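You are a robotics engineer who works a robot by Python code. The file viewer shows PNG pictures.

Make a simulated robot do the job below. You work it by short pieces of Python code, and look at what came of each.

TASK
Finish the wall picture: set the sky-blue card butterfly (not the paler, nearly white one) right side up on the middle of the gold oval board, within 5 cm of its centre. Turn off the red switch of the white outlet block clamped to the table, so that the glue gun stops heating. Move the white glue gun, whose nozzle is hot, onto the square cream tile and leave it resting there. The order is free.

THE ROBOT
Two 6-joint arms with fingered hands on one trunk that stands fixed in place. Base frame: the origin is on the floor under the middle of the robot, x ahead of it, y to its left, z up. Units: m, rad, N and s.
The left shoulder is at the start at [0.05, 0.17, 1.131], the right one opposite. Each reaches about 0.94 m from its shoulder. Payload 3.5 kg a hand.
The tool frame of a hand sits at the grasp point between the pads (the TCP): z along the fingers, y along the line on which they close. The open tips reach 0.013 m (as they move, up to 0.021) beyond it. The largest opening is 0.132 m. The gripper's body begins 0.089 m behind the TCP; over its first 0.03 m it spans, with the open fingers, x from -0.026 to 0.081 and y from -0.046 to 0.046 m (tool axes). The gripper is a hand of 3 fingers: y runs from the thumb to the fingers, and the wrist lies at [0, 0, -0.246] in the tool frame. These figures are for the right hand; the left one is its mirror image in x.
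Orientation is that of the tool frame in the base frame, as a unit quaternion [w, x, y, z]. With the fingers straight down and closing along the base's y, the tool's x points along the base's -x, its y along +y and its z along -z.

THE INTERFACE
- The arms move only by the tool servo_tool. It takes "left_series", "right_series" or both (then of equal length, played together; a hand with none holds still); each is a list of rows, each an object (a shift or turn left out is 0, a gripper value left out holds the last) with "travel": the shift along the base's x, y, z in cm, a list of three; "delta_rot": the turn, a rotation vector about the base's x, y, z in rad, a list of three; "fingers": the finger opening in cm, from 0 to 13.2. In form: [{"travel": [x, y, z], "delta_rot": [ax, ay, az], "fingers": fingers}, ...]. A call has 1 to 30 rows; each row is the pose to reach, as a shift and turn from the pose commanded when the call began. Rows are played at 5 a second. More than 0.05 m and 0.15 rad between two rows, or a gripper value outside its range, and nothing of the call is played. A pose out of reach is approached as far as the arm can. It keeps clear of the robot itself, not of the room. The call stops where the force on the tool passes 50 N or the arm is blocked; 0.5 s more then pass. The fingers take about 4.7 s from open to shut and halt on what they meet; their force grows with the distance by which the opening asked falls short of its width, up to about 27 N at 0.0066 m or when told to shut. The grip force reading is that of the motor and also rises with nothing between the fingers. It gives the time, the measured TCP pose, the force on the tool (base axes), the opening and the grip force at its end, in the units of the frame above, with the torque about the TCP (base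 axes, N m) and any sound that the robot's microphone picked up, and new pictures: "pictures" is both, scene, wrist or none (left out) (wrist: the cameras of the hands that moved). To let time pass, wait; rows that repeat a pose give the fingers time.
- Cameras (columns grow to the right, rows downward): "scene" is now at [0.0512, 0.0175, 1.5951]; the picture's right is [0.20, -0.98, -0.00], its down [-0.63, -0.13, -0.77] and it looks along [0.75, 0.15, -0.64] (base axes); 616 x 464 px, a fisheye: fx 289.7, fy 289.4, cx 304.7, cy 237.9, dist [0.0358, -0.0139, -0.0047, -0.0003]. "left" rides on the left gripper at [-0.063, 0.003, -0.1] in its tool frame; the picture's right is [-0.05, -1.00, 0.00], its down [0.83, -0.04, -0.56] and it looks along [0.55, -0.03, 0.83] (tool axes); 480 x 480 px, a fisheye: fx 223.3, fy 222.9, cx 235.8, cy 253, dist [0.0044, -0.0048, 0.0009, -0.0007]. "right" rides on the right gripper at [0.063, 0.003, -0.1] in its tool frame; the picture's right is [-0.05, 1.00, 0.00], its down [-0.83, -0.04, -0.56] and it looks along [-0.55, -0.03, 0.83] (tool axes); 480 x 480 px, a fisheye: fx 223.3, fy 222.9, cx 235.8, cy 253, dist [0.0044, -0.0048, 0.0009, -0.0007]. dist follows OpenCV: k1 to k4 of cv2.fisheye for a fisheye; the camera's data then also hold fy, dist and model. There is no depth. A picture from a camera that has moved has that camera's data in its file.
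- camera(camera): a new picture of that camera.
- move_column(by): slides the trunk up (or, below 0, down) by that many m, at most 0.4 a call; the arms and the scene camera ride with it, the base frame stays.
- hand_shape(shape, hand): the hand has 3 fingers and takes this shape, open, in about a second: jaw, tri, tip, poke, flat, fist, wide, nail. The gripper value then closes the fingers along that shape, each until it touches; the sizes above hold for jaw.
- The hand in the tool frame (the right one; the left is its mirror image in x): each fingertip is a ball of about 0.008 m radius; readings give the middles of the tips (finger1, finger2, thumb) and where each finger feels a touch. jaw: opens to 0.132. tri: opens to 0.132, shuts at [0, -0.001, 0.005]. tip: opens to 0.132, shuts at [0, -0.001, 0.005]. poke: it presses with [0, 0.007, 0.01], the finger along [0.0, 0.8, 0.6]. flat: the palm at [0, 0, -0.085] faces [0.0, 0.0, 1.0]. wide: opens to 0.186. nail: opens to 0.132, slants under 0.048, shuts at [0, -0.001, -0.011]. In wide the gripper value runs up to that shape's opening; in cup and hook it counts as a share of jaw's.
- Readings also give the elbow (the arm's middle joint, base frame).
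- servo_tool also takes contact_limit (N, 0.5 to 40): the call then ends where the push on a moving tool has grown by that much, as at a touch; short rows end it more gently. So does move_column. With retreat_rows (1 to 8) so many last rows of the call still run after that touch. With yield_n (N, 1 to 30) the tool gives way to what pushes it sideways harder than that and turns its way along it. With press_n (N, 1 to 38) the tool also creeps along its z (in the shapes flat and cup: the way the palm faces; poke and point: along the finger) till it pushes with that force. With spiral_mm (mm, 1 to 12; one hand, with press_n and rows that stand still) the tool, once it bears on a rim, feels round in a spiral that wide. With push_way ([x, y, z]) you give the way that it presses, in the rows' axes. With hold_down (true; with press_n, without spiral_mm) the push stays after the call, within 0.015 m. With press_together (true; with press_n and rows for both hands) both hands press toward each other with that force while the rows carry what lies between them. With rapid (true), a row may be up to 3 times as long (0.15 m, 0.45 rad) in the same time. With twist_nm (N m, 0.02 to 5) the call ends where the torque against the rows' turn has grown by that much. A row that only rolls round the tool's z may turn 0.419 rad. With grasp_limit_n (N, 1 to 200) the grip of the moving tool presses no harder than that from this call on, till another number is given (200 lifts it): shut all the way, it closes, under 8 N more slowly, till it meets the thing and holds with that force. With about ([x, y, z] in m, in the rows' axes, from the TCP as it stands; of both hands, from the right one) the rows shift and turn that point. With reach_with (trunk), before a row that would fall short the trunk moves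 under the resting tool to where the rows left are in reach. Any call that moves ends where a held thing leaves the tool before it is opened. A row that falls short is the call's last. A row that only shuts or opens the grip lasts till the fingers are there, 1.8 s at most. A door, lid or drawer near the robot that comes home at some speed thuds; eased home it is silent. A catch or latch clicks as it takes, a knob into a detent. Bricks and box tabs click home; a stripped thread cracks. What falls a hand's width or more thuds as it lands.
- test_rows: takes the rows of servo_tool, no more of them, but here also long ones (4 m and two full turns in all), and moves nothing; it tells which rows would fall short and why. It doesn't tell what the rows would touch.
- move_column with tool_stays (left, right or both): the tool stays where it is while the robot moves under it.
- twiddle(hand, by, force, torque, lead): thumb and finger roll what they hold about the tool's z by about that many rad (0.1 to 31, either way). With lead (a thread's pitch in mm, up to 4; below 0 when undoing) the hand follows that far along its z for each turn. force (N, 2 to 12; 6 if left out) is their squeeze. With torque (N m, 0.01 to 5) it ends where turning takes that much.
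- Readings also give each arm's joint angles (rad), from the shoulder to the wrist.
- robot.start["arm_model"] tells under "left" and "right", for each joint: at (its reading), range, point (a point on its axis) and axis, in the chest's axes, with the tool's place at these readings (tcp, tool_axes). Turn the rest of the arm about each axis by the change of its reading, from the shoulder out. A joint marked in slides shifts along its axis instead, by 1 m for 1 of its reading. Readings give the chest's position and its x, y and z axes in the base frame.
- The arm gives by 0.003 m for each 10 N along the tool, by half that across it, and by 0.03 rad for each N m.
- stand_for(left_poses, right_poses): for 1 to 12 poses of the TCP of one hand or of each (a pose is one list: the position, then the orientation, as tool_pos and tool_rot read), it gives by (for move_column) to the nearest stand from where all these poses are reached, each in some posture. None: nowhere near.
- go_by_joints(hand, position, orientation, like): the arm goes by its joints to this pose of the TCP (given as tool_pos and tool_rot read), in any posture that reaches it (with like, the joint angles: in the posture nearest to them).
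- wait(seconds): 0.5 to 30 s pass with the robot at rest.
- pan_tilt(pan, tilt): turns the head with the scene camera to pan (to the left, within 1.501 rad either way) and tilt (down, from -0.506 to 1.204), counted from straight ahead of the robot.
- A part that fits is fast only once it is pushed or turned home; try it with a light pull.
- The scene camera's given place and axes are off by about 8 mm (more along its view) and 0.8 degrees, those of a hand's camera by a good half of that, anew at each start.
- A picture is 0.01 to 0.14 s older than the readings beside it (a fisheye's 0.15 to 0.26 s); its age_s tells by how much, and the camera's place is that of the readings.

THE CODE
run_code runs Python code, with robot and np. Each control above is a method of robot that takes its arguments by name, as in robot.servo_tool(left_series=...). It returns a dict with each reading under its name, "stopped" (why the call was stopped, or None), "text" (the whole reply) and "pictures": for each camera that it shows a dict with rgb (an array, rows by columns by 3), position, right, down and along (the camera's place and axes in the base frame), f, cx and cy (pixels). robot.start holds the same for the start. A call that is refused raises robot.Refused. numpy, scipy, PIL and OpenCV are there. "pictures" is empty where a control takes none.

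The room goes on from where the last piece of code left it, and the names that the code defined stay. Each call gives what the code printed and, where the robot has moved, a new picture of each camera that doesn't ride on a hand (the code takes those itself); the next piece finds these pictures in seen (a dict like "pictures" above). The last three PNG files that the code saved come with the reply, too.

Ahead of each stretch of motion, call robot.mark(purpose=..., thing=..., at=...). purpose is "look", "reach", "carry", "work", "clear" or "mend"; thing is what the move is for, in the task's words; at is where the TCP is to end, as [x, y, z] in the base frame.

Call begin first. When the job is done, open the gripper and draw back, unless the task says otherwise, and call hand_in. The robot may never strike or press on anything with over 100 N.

Request:
begin()

```text
The code runs in /workdir/runs/start0.
time: 0.0
left_tool_pos: [0.6108, 0.1702, 1.0926]
left_tool_rot: [0.0, 0.0, 1.0, 0.0]
left_contact_force: [-0.4, 0.2, 0.3]
left_ft_torque: [0.01, 0.02, 0.0]
left_grip_width: 0.1321
left_gripper_force: 0.1
left_shape: jaw
left_fingertips: [[-0.0119, 0.074, 0.0058], [0.012, 0.0739, 0.0051], [0.0, -0.0755, 0.0046]]
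left_joint angles: [0.0, 1.929, 0.0, 0.178, 0.0, -1.929, 1.571]
left_elbow: [0.5153, 0.1714, 1.3046]
right_tool_pos: [0.4144, -0.5675, 1.0288]
right_tool_rot: [0.0, 0.0, 1.0, 0.001]
right_contact_force: [0.0, 0.8, 0.4]
right_ft_torque: [0.03, 0.02, -0.01]
right_grip_width: 0.132
right_gripper_force: 0.1
right_shape: jaw
right_fingertips: [[0.0122, 0.0739, 0.0053], [-0.0115, 0.0741, 0.005], [-0.0004, -0.0746, 0.0041]]
right_joint angles: [0.829, 1.834, 0.0, 0.138, 0.0, -1.834, -2.4]
right_elbow: [0.3483, -0.5005, 1.2521]
trunk travel left (down, up): [-0.616, 0.094]
chest position: [-0.0001, -0.0001, 1.1313]
chest axes: [[1.0, 0.0004, -0.0001], [-0.0004, 1.0, 0.0004], [0.0001, -0.0004, 1.0]]
head pan, tilt: [0.197, 0.7]
at 0 s; pictures: scene
```

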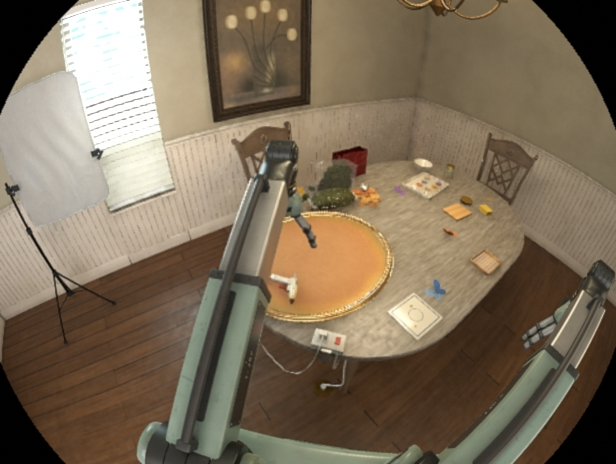

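```python
import cv2, json
from PIL import Image
print(robot.start.keys())
print(json.dumps(robot.start['arm_model'], default=str))
def save(p,name,scale=1,crop=None):
    im=p['rgb'] if isinstance(p,dict) else p
    if crop: im=im[crop[1]:crop[3],crop[0]:crop[2]]
    im=cv2.resize(np.ascontiguousarray(im),None,fx=scale,fy=scale,interpolation=cv2.INTER_CUBIC)
    Image.fromarray(im).save(name)
s0=robot.camera(camera='scene')['pictures']['scene']
l0=robot.camera(camera='left')['pictures']['left']
r0=robot.camera(camera='right')['pictures']['right']
print({k:v for k,v in s0.items() if k!='rgb'})
print({k:v for k,v in l0.items() if k!='rgb'})
save(s0,'s.png',3.5,(230,130,540,410));save(l0,'l.png',2);save(r0,'r.png',2)
```

```text
dict_keys(['stopped', 'text', 'time', 'left_tool_pos', 'left_tool_rot', 'left_contact_force', 'left_ft_torque', 'left_grip_width', 'left_gripper_force', 'left_shape', 'left_fingertips', 'left_joint angles', 'left_elbow', 'right_tool_pos', 'right_tool_rot', 'right_contact_force', 'right_ft_torque', 'right_grip_width', 'right_gripper_force', 'right_shape', 'right_fingertips', 'right_joint angles', 'right_elbow', 'trunk travel left (down, up)', 'chest position', 'chest axes', 'head pan, tilt', 'pictures', 'arm_model'])
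{"left": {"at": [0.00035, 1.92824, 0.00017, 0.1782, 0.0, -1.92807, 1.5708], "range": [[-1.8675, 1.8675], [0.66323, 2.40855], [0.0, 0.0], [0.0, 0.27925], [-2.86234, 2.86234], [-2.00713, 2.00713], [-3.00197, 3.00197]], "point": [[0.0499, 0.1704, -0.1294], [0.0499, 0.1705, 0.0006], [0.331, 0.1706, 0.1056], [0.5166, 0.1707, 0.1749], [0.5166, 0.1707, 0.1749], [0.6103, 0.1708, 0.2099], [0.6103, 0.1708, 0.1449]], "axis": [[-0.0001, 0.0004, 1.0], [0.0003, -1.0, 0.0004], [0.0, 0.0, 0.0], [0.9368, 0.0005, 0.3499], [-0.9368, -0.0005, -0.3499], [0.0003, -1.0, 0.0004], [-0.0001, 0.0004, 1.0]], "slides": [false, false, false, true, false, false, false], "tcp": [0.6103, 0.1707, -0.0364], "tool_axes": [[-1.0, -0.0004, -0.0001], [-0.0004, 1.0, -0.0004], [0.0001, -0.0004, -1.0]]}, "right": {"at": [0.82938, 1.83469, 0.0, 0.13875, 0.0, -1.83469, -2.40018], "range": [[-1.8675, 1.8675], [0.66323, 2.40855], [0.0, 0.0], [0.0, 0.27925], [-2.86234, 2.86234], [-2.00713, 2.00713], [-3.00197, 3.00197]], "point": [[0.0499, -0.1696, -0.1292], [0.0499, -0.1695, 0.0008], [0.2455, -0.3831, 0.0791], [0.349, -0.4961, 0.1206], [0.349, -0.4961, 0.1206], [0.4142, -0.5673, 0.1467], [0.4142, -0.5673, 0.0817]], "axis": [[0.0001, -0.0004, -1.0], [-0.7375, -0.6753, 0.0003], [0.0, 0.0, 0.0], [0.6519, -0.7119, 0.2611], [0.6519, -0.7119, 0.2611], [-0.7375, -0.6753, 0.0003], [0.0, -0.0005, -1.0]], "slides": [false, false, false, true, false, false, false], "tcp": [0.4142, -0.5674, -0.0997], "tool_axes": [[-1.0, 0.0, 0.0], [0.0, 1.0, -0.0005], [0.0, -0.0005, -1.0]]}}
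{'position': array([0.0512, 0.0175, 1.5951]), 'right': array([ 1.957e-01, -9.807e-01, -4.000e-04]), 'down': array([-0.6313, -0.1256, -0.7653]), 'along': array([ 0.7505,  0.1501, -0.6437]), 'f': 289.7, 'cx': 304.7, 'cy': 237.9, 'fy': 289.4, 'dist': array([ 0.0358, -0.0139, -0.0047, -0.0003]), 'model': 'fisheye', 'age_s': 0.255}
{'position': array([0.6721, 0.1737, 1.1946]), 'right': array([ 0.0525, -0.9986, -0.0013]), 'down': array([-0.8309, -0.0444,  0.5547]), 'along': array([-0.5539, -0.0281, -0.832 ]), 'f': 223.3, 'cx': 235.8, 'cy': 253.0, 'fy': 222.9, 'dist': array([ 0.0044, -0.0048,  0.0009, -0.0007]), 'model': 'fisheye', 'age_s': 0.21}
at 0 s; pictures: s.png, l.png, r.png
```

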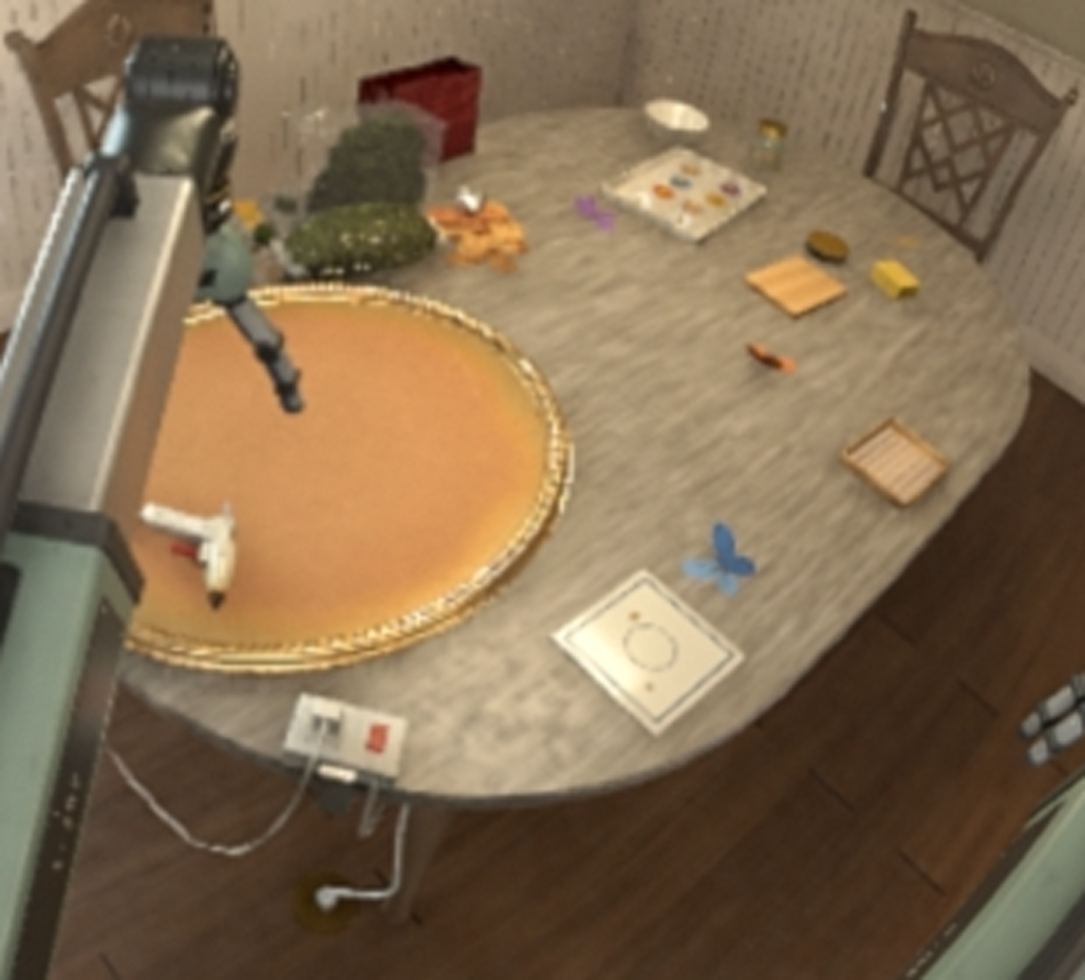

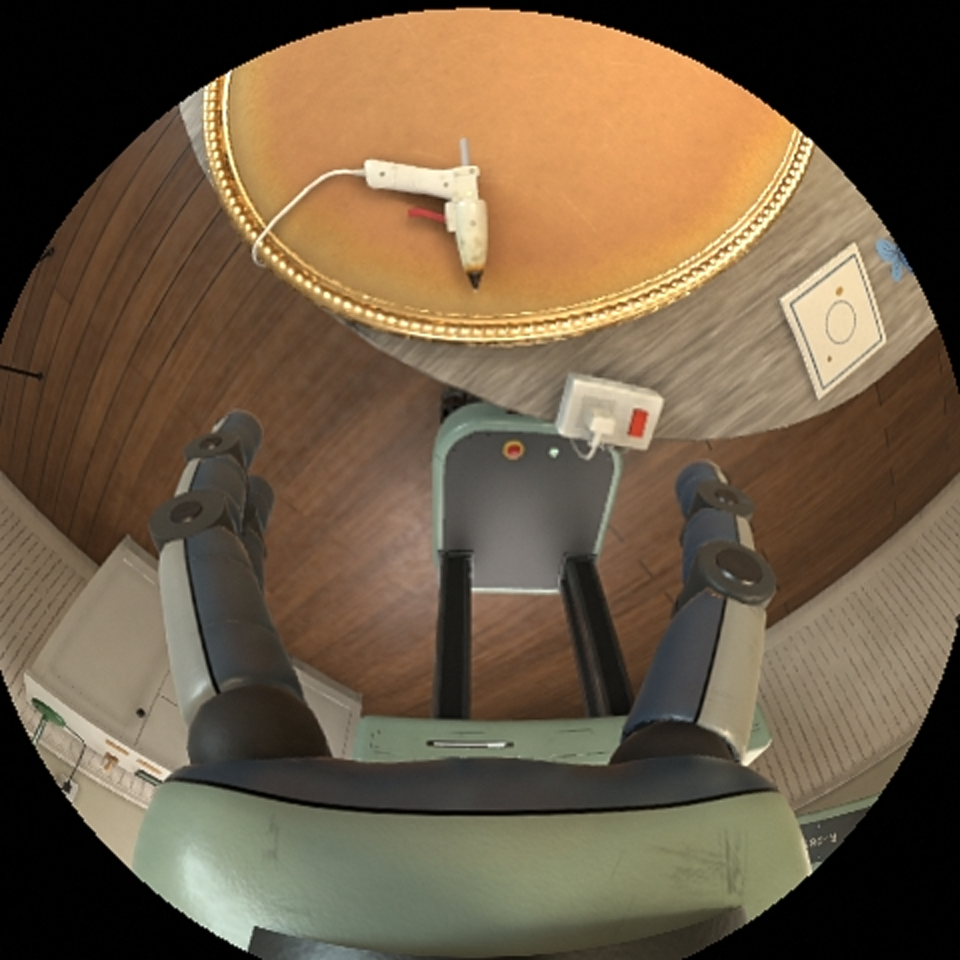

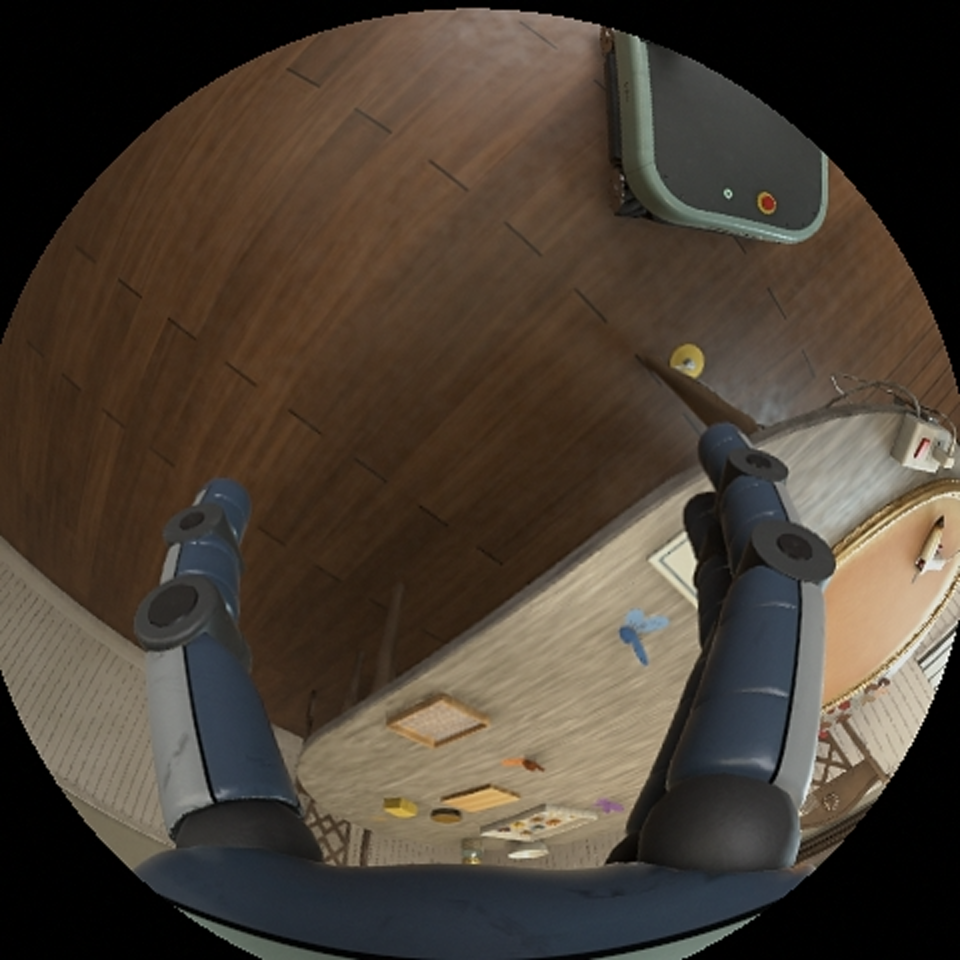

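```python
from scipy.spatial.transform import Rotation as Rot
def KD(p): return np.array([[p['f'],0,p['cx']],[0,p['fy'],p['cy']],[0,0,1.]]), np.array(p['dist'],float)
def Rc(p): return np.array([p['right'],p['down'],p['along']]).T
def ray(p,u,v):
    x=(u-p['cx'])/p['f']; y=(v-p['cy'])/p['fy']; td=np.hypot(x,y); k=p['dist']; t=td
    for i in range(30):
        t=td/(1+k[0]*t**2+k[1]*t**4+k[2]*t**6+k[3]*t**8)
    d=np.array([np.sin(t)*x/td,np.sin(t)*y/td,np.cos(t)])
    d=Rc(p)@d
    return np.array(p['position']),d/np.linalg.norm(d)
def onz(p,u,v,z):
    o,d=ray(p,u,v); return o+d*(z-o[2])/d[2]
def proj(p,P):
    P=np.asarray(P,float); c=(P-p['position'])@Rc(p)
    r=np.hypot(c[...,0],c[...,1]); t=np.arctan2(r,c[...,2]); k=p['dist']
    td=t*(1+k[0]*t**2+k[1]*t**4+k[2]*t**6+k[3]*t**8)
    return np.stack([p['cx']+p['f']*td*c[...,0]/r,p['cy']+p['fy']*td*c[...,1]/r],-1)
def tri(*obs):
    A=np.zeros((3,3));b=np.zeros(3);rs=[]
    for p,u,v in obs:
        o,d=ray(p,u,v);M=np.eye(3)-np.outer(d,d);A+=M;b+=M@o;rs.append((o,M))
    P=np.linalg.solve(A,b)
    return P.round(4),[round(float(np.linalg.norm(M@(P-o))),4) for o,M in rs]
def avg(cam,n=8):
    ps=[robot.camera(camera=cam)['pictures'][cam] for i in range(n)]
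    p=dict(ps[-1]); p['rgb']=np.mean([q['rgb'].astype(float) for q in ps],0).round().astype(np.uint8); return p
def zoom(p,crop,scale,step=10):
    im=p['rgb'][crop[1]:crop[3],crop[0]:crop[2]]
    im=cv2.resize(np.ascontiguousarray(im),None,fx=scale,fy=scale,interpolation=cv2.INTER_CUBIC)
    for u in range((crop[0]//step+1)*step,crop[2],step):
        x=int((u-crop[0]+.5)*scale); cv2.line(im,(x,0),(x,8),(0,255,0),1); cv2.putText(im,str(u),(x-12,20),0,.4,(0,255,0),1)
    for v in range((crop[1]//step+1)*step,crop[3],step):
        y=int((v-crop[1]+.5)*scale); cv2.line(im,(0,y),(8,y),(0,255,0),1); cv2.putText(im,str(v),(10,y+4),0,.4,(0,255,0),1)
    return im
def ortho(p,z,xr,yr,res=0.001,grid=0.05):
    xs=np.arange(xr[1],xr[0],-res); ys=np.arange(yr[1],yr[0],-res)
    X,Y=np.meshgrid(xs,ys,indexing='ij'); uv=proj(p,np.stack([X,Y,np.full_like(X,z)],-1)).astype(np.float32)
    im=cv2.remap(np.ascontiguousarray(p['rgb']),uv[...,0],uv[...,1],cv2.INTER_CUBIC)
    for x in np.arange(np.ceil(xr[0]/grid)*grid,xr[1],grid):
        r=int(round((xr[1]-x)/res)); cv2.putText(im,'%.2f'%x,(2,r+4),0,.4,(0,255,0),1)
        for y in np.arange(np.ceil(yr[0]/grid)*grid,yr[1],grid):
            c=int(round((yr[1]-y)/res)); cv2.drawMarker(im,(c,r),(0,255,0),0,5,1)
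    for y in np.arange(np.ceil(yr[0]/grid)*grid,yr[1],grid):
        c=int(round((yr[1]-y)/res)); cv2.putText(im,'%.2f'%y,(c-16,12),0,.4,(0,255,0),1)
    return im
s0=avg('scene');l0=avg('left');r0=avg('right')
save(zoom(s0,(260,260,460,370),6),'s.png')
save(zoom(l0,(170,50,470,240),4),'l.png')
save(zoom(r0,(290,180,480,350),6),'r.png')
print(robot.camera(camera='scene')['text'])
```

```text
taken
at 0 s; pictures: s.png, l.png, r.png
```

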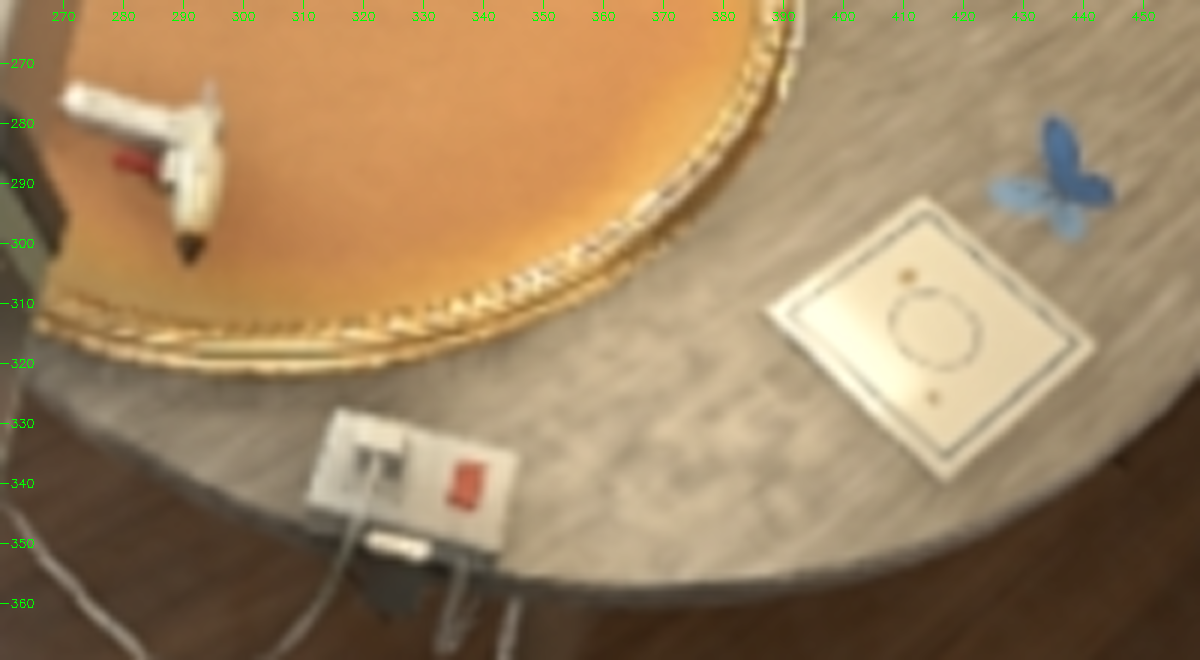

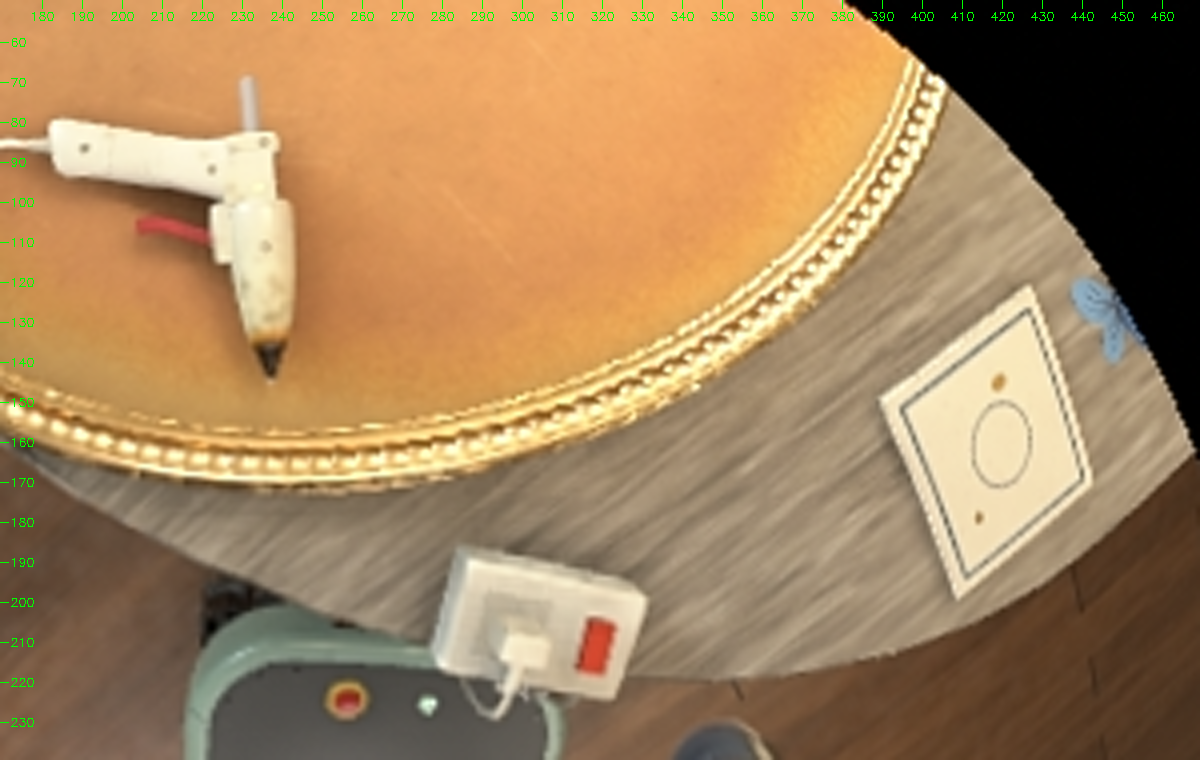

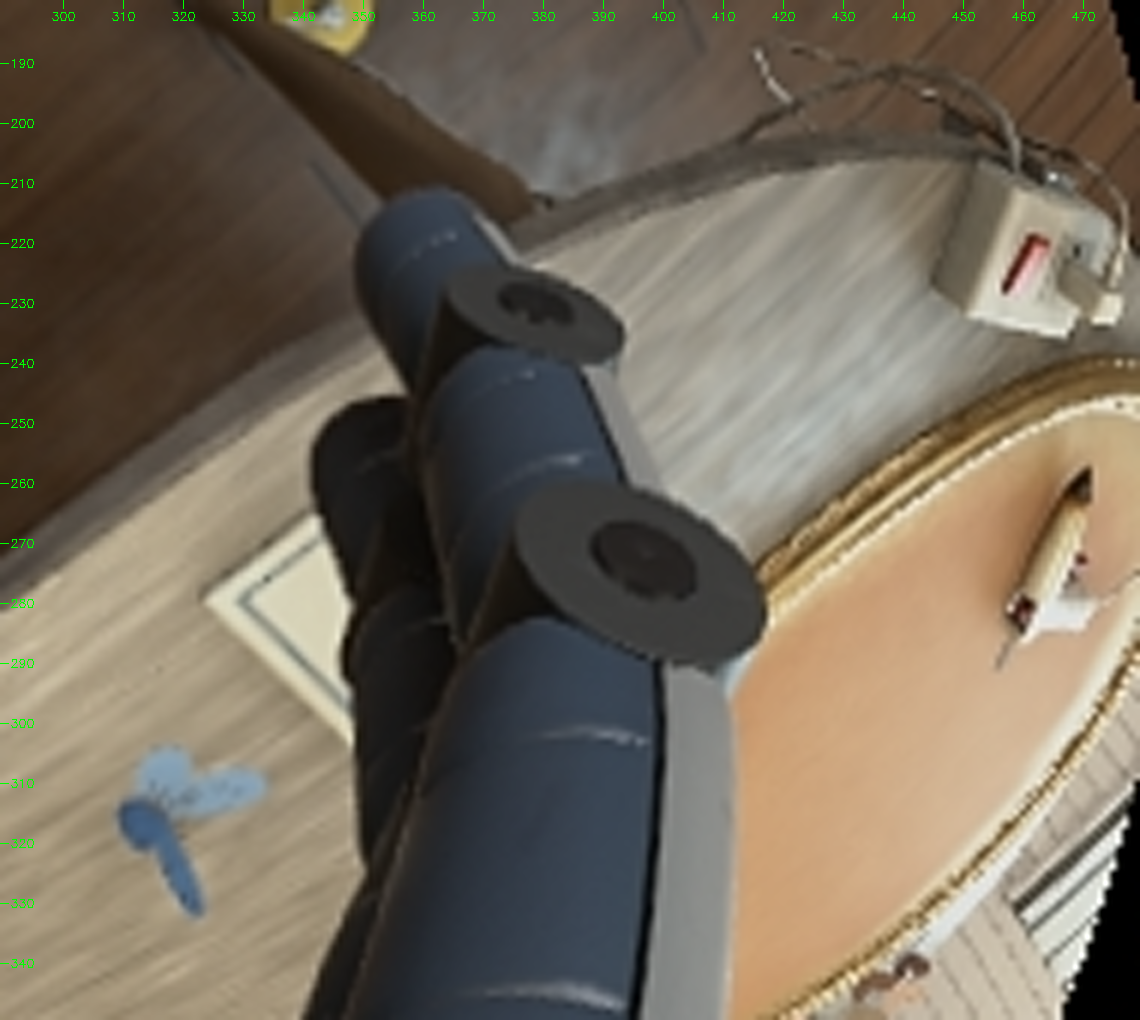

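```python
S=lambda x,y:(s0,260+x/6-.5,260+y/6-.5)
L=lambda x,y:(l0,170+x/4-.5,50+y/4-.5)
Rr=lambda x,y:(r0,290+x/6-.5,180+y/6-.5)
pts={'tile far':[S(923,196),L(1030,286)],'tile left':[S(765,312),L(880,402)],'tile near':[S(946,481),L(958,599)],'tile right':[S(1098,345),L(1092,482),Rr(203,600)],
'dot1':[S(908,275),L(998,382)],'dot2':[S(933,398),L(979,518)],
'nozzle':[S(189,265),L(270,380),Rr(1089,467)],'stick':[S(211,80),L(247,77),Rr(998,668)],'switch':[S(467,485),L(596,646),Rr(1026,263)],
'trigger':[S(113,158),L(138,224)],'handle end':[S(64,97),L(52,146)],
'blk fr':[S(517,455),L(647,598),Rr(970,315)],'blk nr':[S(498,550),L(613,698),Rr(1008,172)],'blk fl':[S(338,409),L(468,558),Rr(1068,337)],'blk nl':[S(305,500),L(440,666)],
'wing flat big':[S(988,190),L(1075,282),Rr(267,785)],'wing flat small':[S(1076,241),L(1112,364),Rr(168,746)],'wing up big':[S(1052,117),Rr(200,916)],'wing up small':[S(1114,195),Rr(125,815)],
}
for k,v in pts.items(): print(k,tri(*v))
```

```text
tile far (array([ 0.7735, -0.2524,  0.7756]), [0.0017, 0.0017])
tile left (array([ 0.6716, -0.1515,  0.7743]), [0.0003, 0.0003])
tile near (array([ 0.5707, -0.2577,  0.7696]), [0.0011, 0.0011])
tile right (array([ 0.681 , -0.3716,  0.7589]), [0.0065, 0.0082, 0.0075])
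dot1 (array([ 0.7085, -0.2386,  0.7761]), [0.0019, 0.0019])
dot2 (array([ 0.6244, -0.2518,  0.7725]), [0.0007, 0.0007])
nozzle (array([0.6353, 0.175 , 0.7877]), [0.0079, 0.0067, 0.0054])
stick (array([0.7774, 0.1925, 0.7885]), [0.01, 0.009, 0.0069])
switch (array([0.518 , 0.0027, 0.7934]), [0.0048, 0.004, 0.0028])
trigger (array([0.6985, 0.236 , 0.799 ]), [0.0076, 0.0076])
handle end (array([0.7347, 0.2746, 0.8043]), [0.0097, 0.0097])
blk fr (array([ 0.5454, -0.0217,  0.788 ]), [0.0051, 0.0043, 0.0031])
blk nr (array([ 0.4849, -0.0186,  0.7827]), [0.0063, 0.0041, 0.0046])
blk fl (array([0.5557, 0.0762, 0.7899]), [0.0057, 0.0047, 0.0027])
blk nl (array([0.4965, 0.0836, 0.7938]), [0.0054, 0.0054])
wing flat big (array([ 0.8023, -0.3127,  0.7552]), [0.0075, 0.0064, 0.0066])
wing flat small (array([ 0.7652, -0.3689,  0.756 ]), [0.0072, 0.0083, 0.0081])
wing up big (array([ 0.8532, -0.3483,  0.7861]), [0.0042, 0.0042])
wing up small (array([ 0.8034, -0.3908,  0.7658]), [0.0002, 0.0002])
at 0 s; pictures: none, as the robot has not moved
```

```python
save(zoom(s0,(280,140,420,230),8),'a.png')
a=ortho(s0,0.775,(0.4,1.35),(-0.55,0.6),0.001,0.1);save(a,'b.png')
b=ortho(l0,0.775,(0.4,1.35),(-0.55,0.6),0.001,0.1);save(b,'c.png')
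```

```text
at 0 s; pictures: a.png, b.png, c.png
```

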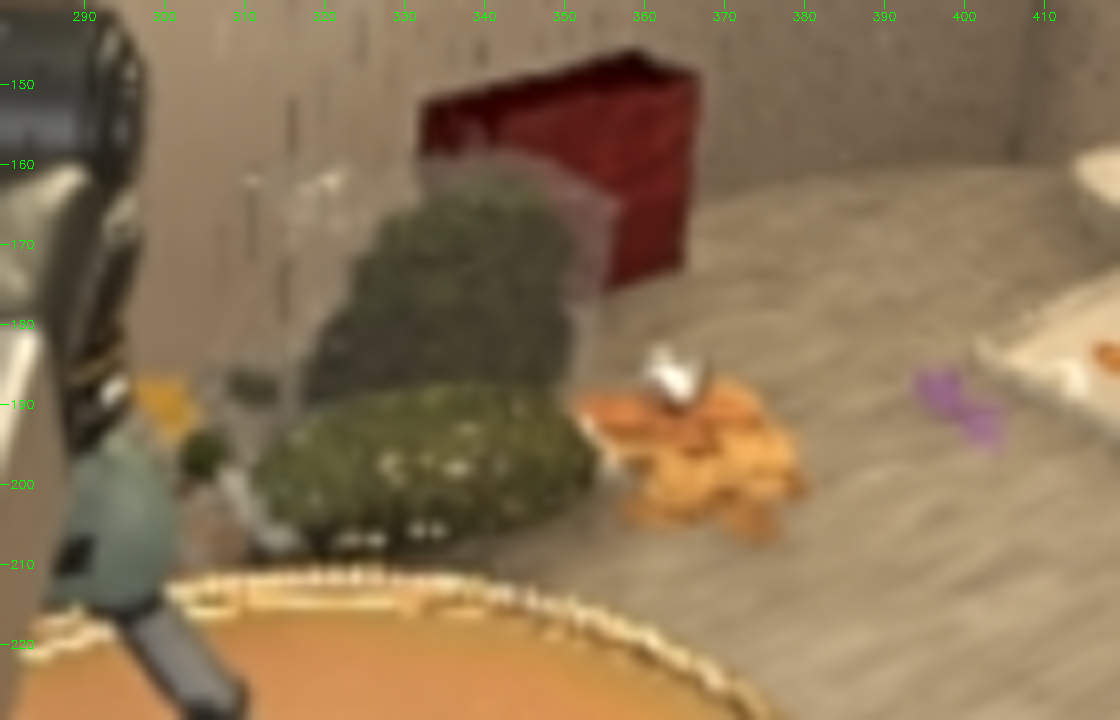

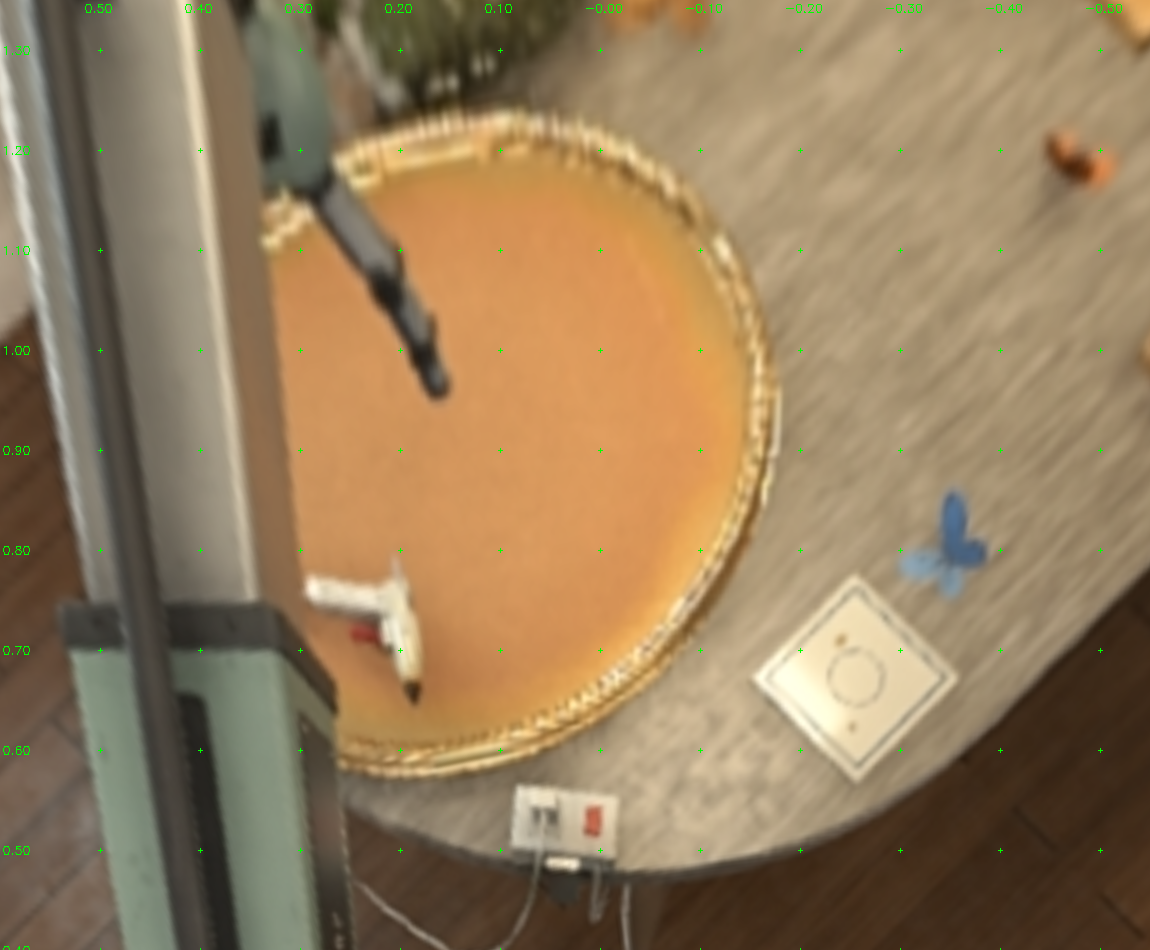

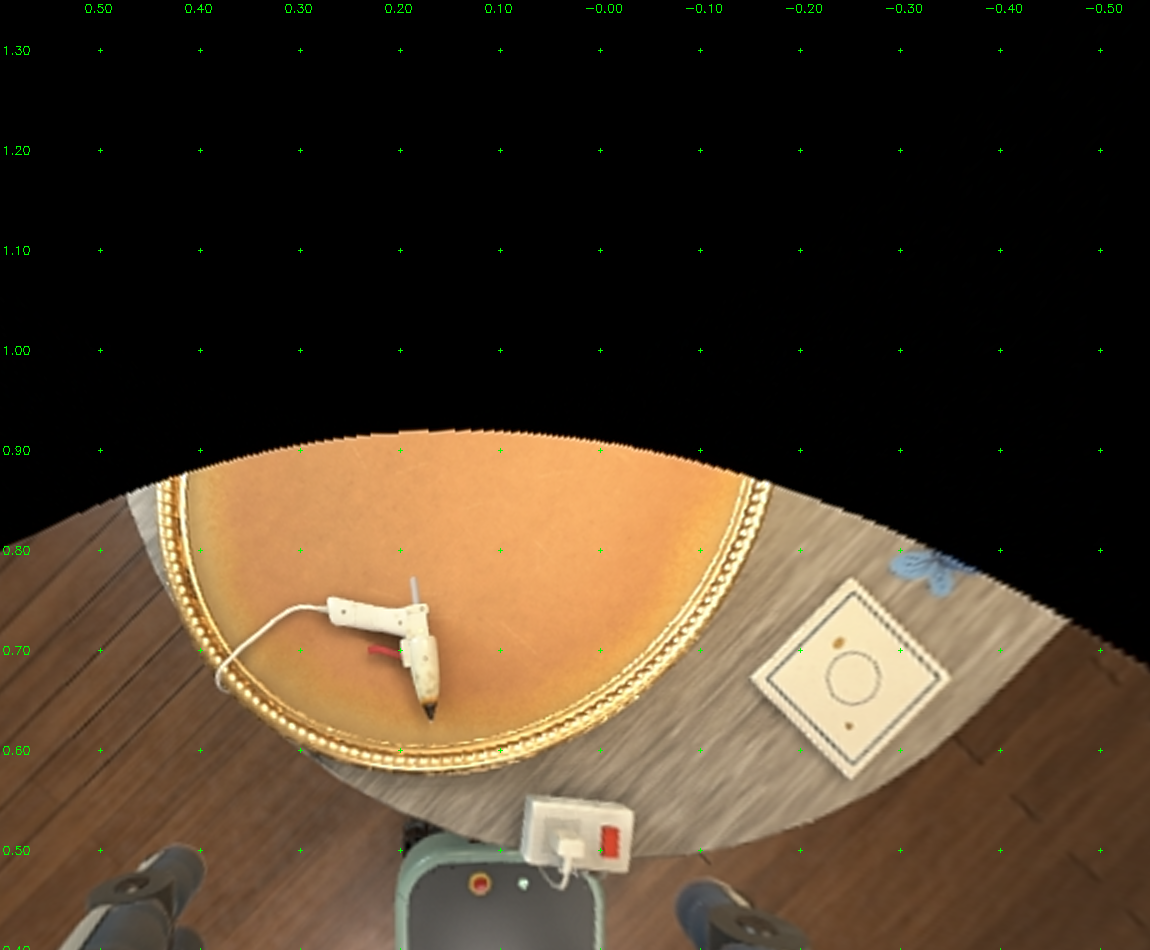

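```python
def Rq(q): return Rot.from_quat([q[1],q[2],q[3],q[0]])
def qR(R): q=R.as_quat(); return [float(q[3]),float(q[0]),float(q[1]),float(q[2])]
st=robot.start
def tips(st,h): return np.array(st[h+'_tool_pos'])+Rq(st[h+'_tool_rot']).apply(np.array(st[h+'_fingertips']))
def zoomp(p,crop,scale,P,rad=None,step=10):
    im=zoom(p,crop,scale,step)
    for X in P:
        u,v=proj(p,X); c=(int((u-crop[0]+.5)*scale),int((v-crop[1]+.5)*scale))
        cv2.drawMarker(im,c,(255,0,0),0,8,1)
        if rad:
            d=X-p['position'];d/=np.linalg.norm(d);a=np.cross(d,[0.3,0.1,1]);a/=np.linalg.norm(a);b=np.cross(d,a)
            t=np.linspace(0,2*np.pi,40)[:,None];uv=proj(p,X+rad*(np.cos(t)*a+np.sin(t)*b))
            cv2.polylines(im,[((uv-crop[:2]+.5)*scale).astype(np.int32)],True,(255,0,0),1)
    return im
a=zoomp(s0,(290,210,340,260),10,tips(st,'left'),.008);b=zoomp(s0,(510,310,560,360),10,tips(st,'right'),.008)
save(np.hstack([a,b]),'a.png')
a=zoomp(l0,(70,180,400,300),3,tips(st,'left'),.008,20);b=zoomp(r0,(70,180,400,300),3,tips(st,'right'),.008,20)
save(np.vstack([a,b]),'b.png')
save(np.hstack([zoom(r0,(440,200,480,240),12),zoom(l0,(295,190,335,230),12),zoom(s0,(310,320,350,360),12)]),'c.png')
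```

```text
at 0 s; pictures: a.png, b.png, c.png
```

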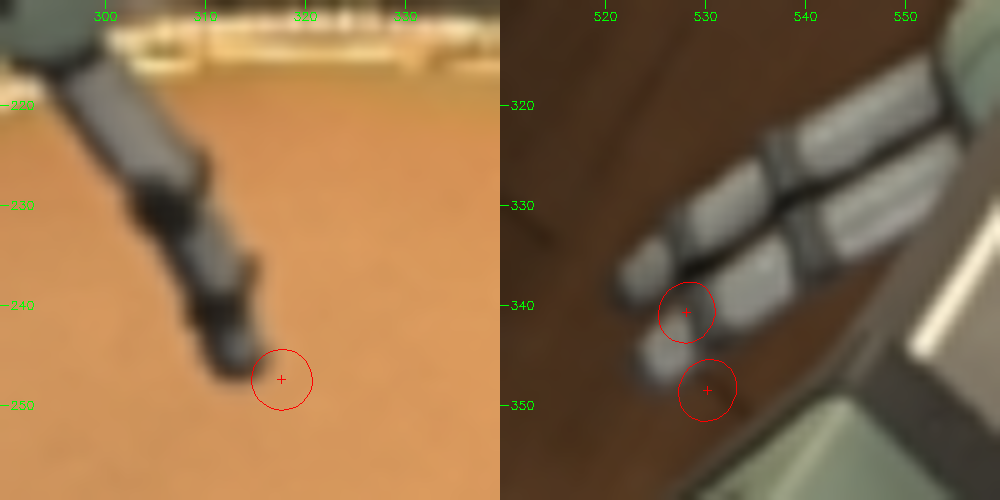

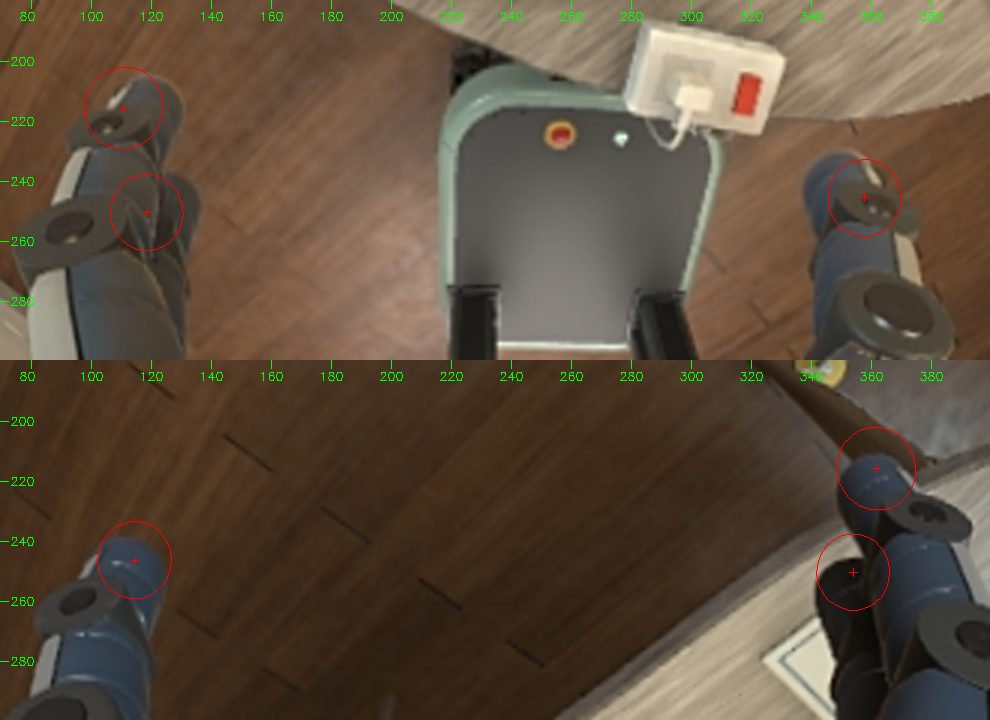

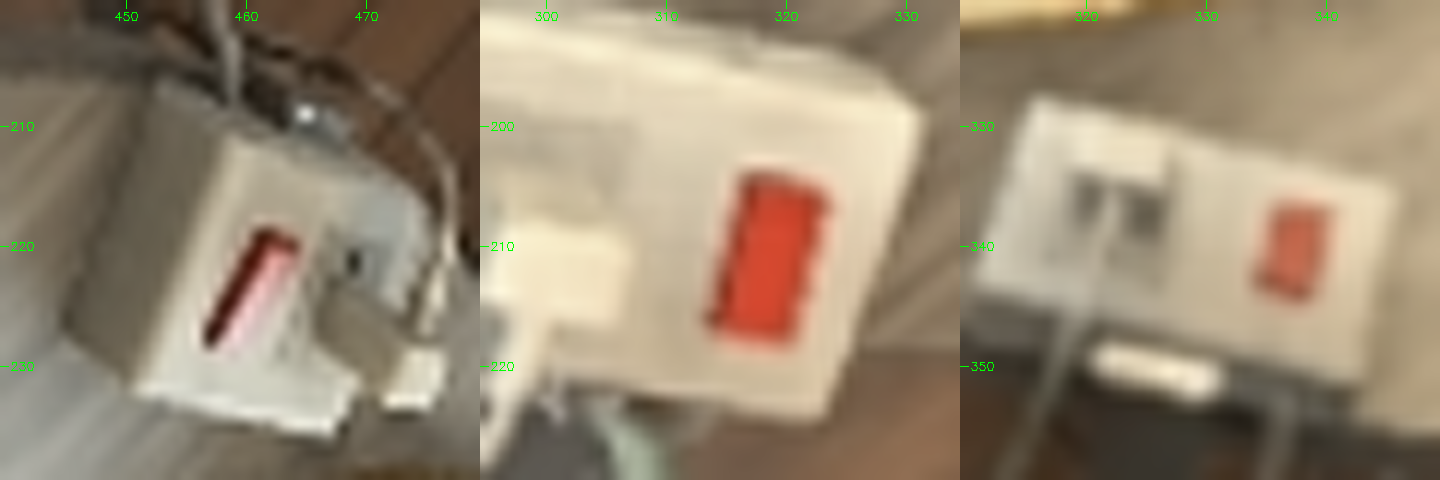

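```python
from scipy.optimize import least_squares
s0['cam']='scene';l0['cam']='left';r0['cam']='right'
CAMS=['scene','left','right']; OFF={c:np.zeros(6) for c in CAMS}
def cor(p,off=None):
    o=(off or OFF)[p['cam']]; R=Rc(p); U,_,Vt=np.linalg.svd(R);R=U@Vt; q=dict(p); q['position']=p['position']+R@o[:3]
    R2=R@Rot.from_rotvec(o[3:]).as_matrix(); q['right'],q['down'],q['along']=R2.T; return q
tl=tips(st,'left');tr=tips(st,'right')
known=[(s0,313.0,244.6,tl[2],.7),(s0,523.8,337.6,tr[1],.7),(s0,526.2,345.3,tr[0],.7),
(l0,118.3,217.5,tl[0],1.2),(l0,124.5,249.5,tl[1],1.2),(l0,349.3,242.5,tl[2],1.2),
(r0,361.5,224,tr[0],1.2),(r0,353,258,tr[1],1.2),(r0,112.3,251.3,tr[2],1.2)]
sig={k:.6 for k in pts}
for k in ['stick','trigger','handle end','wing flat big','wing flat small','wing up big','wing up small']: sig[k]=2.
def BA(show=True):
    names=list(pts); x0=np.concatenate([OFF[c] for c in CAMS]+[tri(*[(cor(p),u,v) for p,u,v in pts[k]])[0] for k in names])
    pri=np.array([.005,.005,.009,.009,.009,.009]+[.003,.003,.005,.005,.005,.005]*2)
    def f(x):
        off={c:x[6*i:6*i+6] for i,c in enumerate(CAMS)}; r=[x[:18]/pri]; cache={}
        def C(p):
            if id(p) not in cache: cache[id(p)]=cor(p,off)
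            return cache[id(p)]
        for p,u,v,X,s in known: r.append((proj(C(p),X)-[u,v])/s)
        for i,k in enumerate(names):
            for p,u,v in pts[k]: r.append((proj(C(p),x[18+3*i:21+3*i])-[u,v])/sig.get(k,.7))
        return np.concatenate(r)
    res=least_squares(f,x0,loss='soft_l1',x_scale=.003)
    for i,c in enumerate(CAMS): OFF[c]=res.x[6*i:6*i+6]; print(c,OFF[c].round(4))
    P={k:res.x[18+3*i:21+3*i] for i,k in enumerate(names)}
    if show:
        for k in names: print(k,P[k].round(4),[np.round(proj(cor(p),P[k])-[u,v],1).tolist() for p,u,v in pts[k]])
        print([np.round(proj(cor(p),X)-[u,v],1).tolist() for p,u,v,X,s in known])
    return P
P=BA()
a=ortho(cor(l0),0.785,(0.6,0.8),(0.12,0.32),0.0003,0.02);b=ortho(cor(s0),0.785,(0.6,0.8),(0.12,0.32),0.0003,0.02);save(np.hstack([a,b]),'a.png')
```

```text
scene [ 0.0027  0.0055 -0.0013 -0.0026  0.0127  0.0003]
left [ 0.0006  0.001  -0.0099 -0.0028 -0.0009  0.0071]
right [ 0.0016 -0.0042  0.001   0.0014 -0.0036 -0.0017]
tile far [ 0.7782 -0.2754  0.7629] [[0.1, -0.1], [-0.1, 0.0]]
tile left [ 0.6728 -0.1704  0.7618] [[-0.0, 0.0], [0.0, -0.0]]
tile near [ 0.567  -0.2756  0.7627] [[-0.1, 0.1], [0.1, -0.0]]
tile right [ 0.674  -0.3813  0.7625] [[0.0, -0.2], [0.4, -0.2], [0.1, -0.4]]
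dot1 [ 0.7102 -0.2597  0.7648] [[-0.1, 0.1], [0.1, -0.0]]
dot2 [ 0.6225 -0.2711  0.7642] [[0.1, -0.1], [-0.1, 0.0]]
nozzle [0.6333 0.1679 0.7821] [[-0.3, 0.1], [0.2, -0.2], [0.3, -0.1]]
stick [0.7774 0.1849 0.7828] [[-0.1, 0.3], [0.0, -0.1], [0.2, 0.1]]
switch [ 0.5133 -0.0074  0.7907] [[0.0, -0.0], [-0.1, 0.1], [-0.1, 0.1]]
trigger [0.7058 0.2303 0.7802] [[0.1, 0.0], [-0.0, 0.0]]
handle end [0.7446 0.2696 0.7845] [[0.6, 0.1], [-0.3, 0.0]]
blk fr [ 0.5411 -0.0323  0.7858] [[0.3, -0.5], [-0.3, 0.2], [-0.2, -0.1]]
blk nr [ 0.4793 -0.0291  0.7802] [[0.2, 1.1], [-0.2, 0.0], [0.0, 0.8]]
blk fl [0.5524 0.0671 0.7854] [[-0.1, -0.2], [-0.0, 0.2], [-0.3, 0.0]]
blk nl [0.493  0.0737 0.7853] [[0.2, -0.0], [-0.1, 0.0]]
wing flat big [ 0.7962 -0.3228  0.7572] [[0.0, -0.4], [-0.7, 0.5], [-0.2, 0.4]]
wing flat small [ 0.7586 -0.3785  0.759 ] [[-0.1, -0.3], [0.2, -0.0], [-0.0, -0.3]]
wing up big [ 0.8287 -0.3588  0.7992] [[0.3, -0.6], [0.1, -0.4]]
wing up small [ 0.7779 -0.3996  0.7805] [[-0.2, 0.5], [-0.0, 0.3]]
[[-0.0, 0.0], [0.0, 0.1], [-0.3, 0.2], [-0.4, -0.8], [0.4, -0.1], [0.3, 0.6], [-0.0, -0.9], [0.4, -0.5], [-0.1, 1.9]]
at 0 s; pictures: a.png
```

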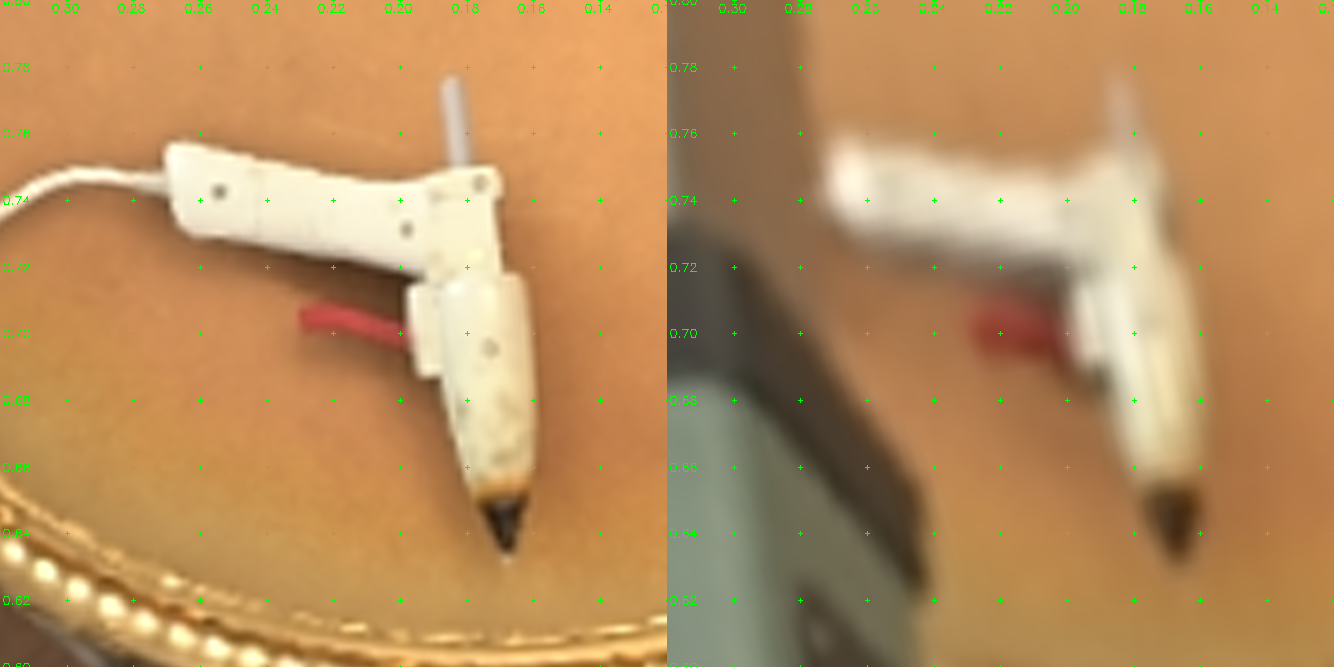

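```python
robot.mark(purpose='reach',thing='red switch of the white outlet block',at=[0.504,-0.006,0.85])
st=robot.hand_shape(shape='poke',hand='left'); print(st['text'])
l1=avg('left',3);l1['cam']='left';save(l1,'l.png',2)
```

```text
time: 1.6
left_tool_pos: [0.6108, 0.1698, 1.093]
left_tool_rot: [0.0, 0.0, 1.0, 0.0]
left_contact_force: [0.3, 0.2, -0.6]
left_ft_torque: [0.01, -0.02, 0.01]
left_grip_width: 0.0
left_gripper_force: 0.2
left_shape: poke
left_fingertips: [[-0.0116, 0.014, -0.0182], [0.0126, 0.0138, -0.0181], [0.0004, 0.0256, -0.0139]]
left_joint angles: [0.0, 1.929, 0.0, 0.178, 0.0, -1.929, 1.573]
left_elbow: [0.5153, 0.1714, 1.3046]
right_tool_pos: [0.4141, -0.5676, 1.0287]
right_tool_rot: [0.0, 0.0, 1.0, 0.001]
right_contact_force: [-0.5, 0.3, 0.4]
right_ft_torque: [-0.01, -0.01, -0.02]
right_grip_width: 0.132
right_gripper_force: 0.1
right_shape: jaw
right_fingertips: [[0.0122, 0.0739, 0.0053], [-0.0115, 0.0741, 0.005], [-0.0004, -0.0746, 0.0041]]
right_joint angles: [0.829, 1.834, 0.0, 0.138, 0.0, -1.834, -2.402]
right_elbow: [0.3482, -0.4975, 1.2507]
trunk travel left (down, up): [-0.616, 0.094]
chest position: [-0.0001, -0.0001, 1.1313]
chest axes: [[1.0, 0.0, -0.0001], [0.0, 1.0, 0.0004], [0.0001, -0.0004, 1.0]]
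head pan, tilt: [0.197, 0.7]
at 2 s; pictures: scene, l.png
```

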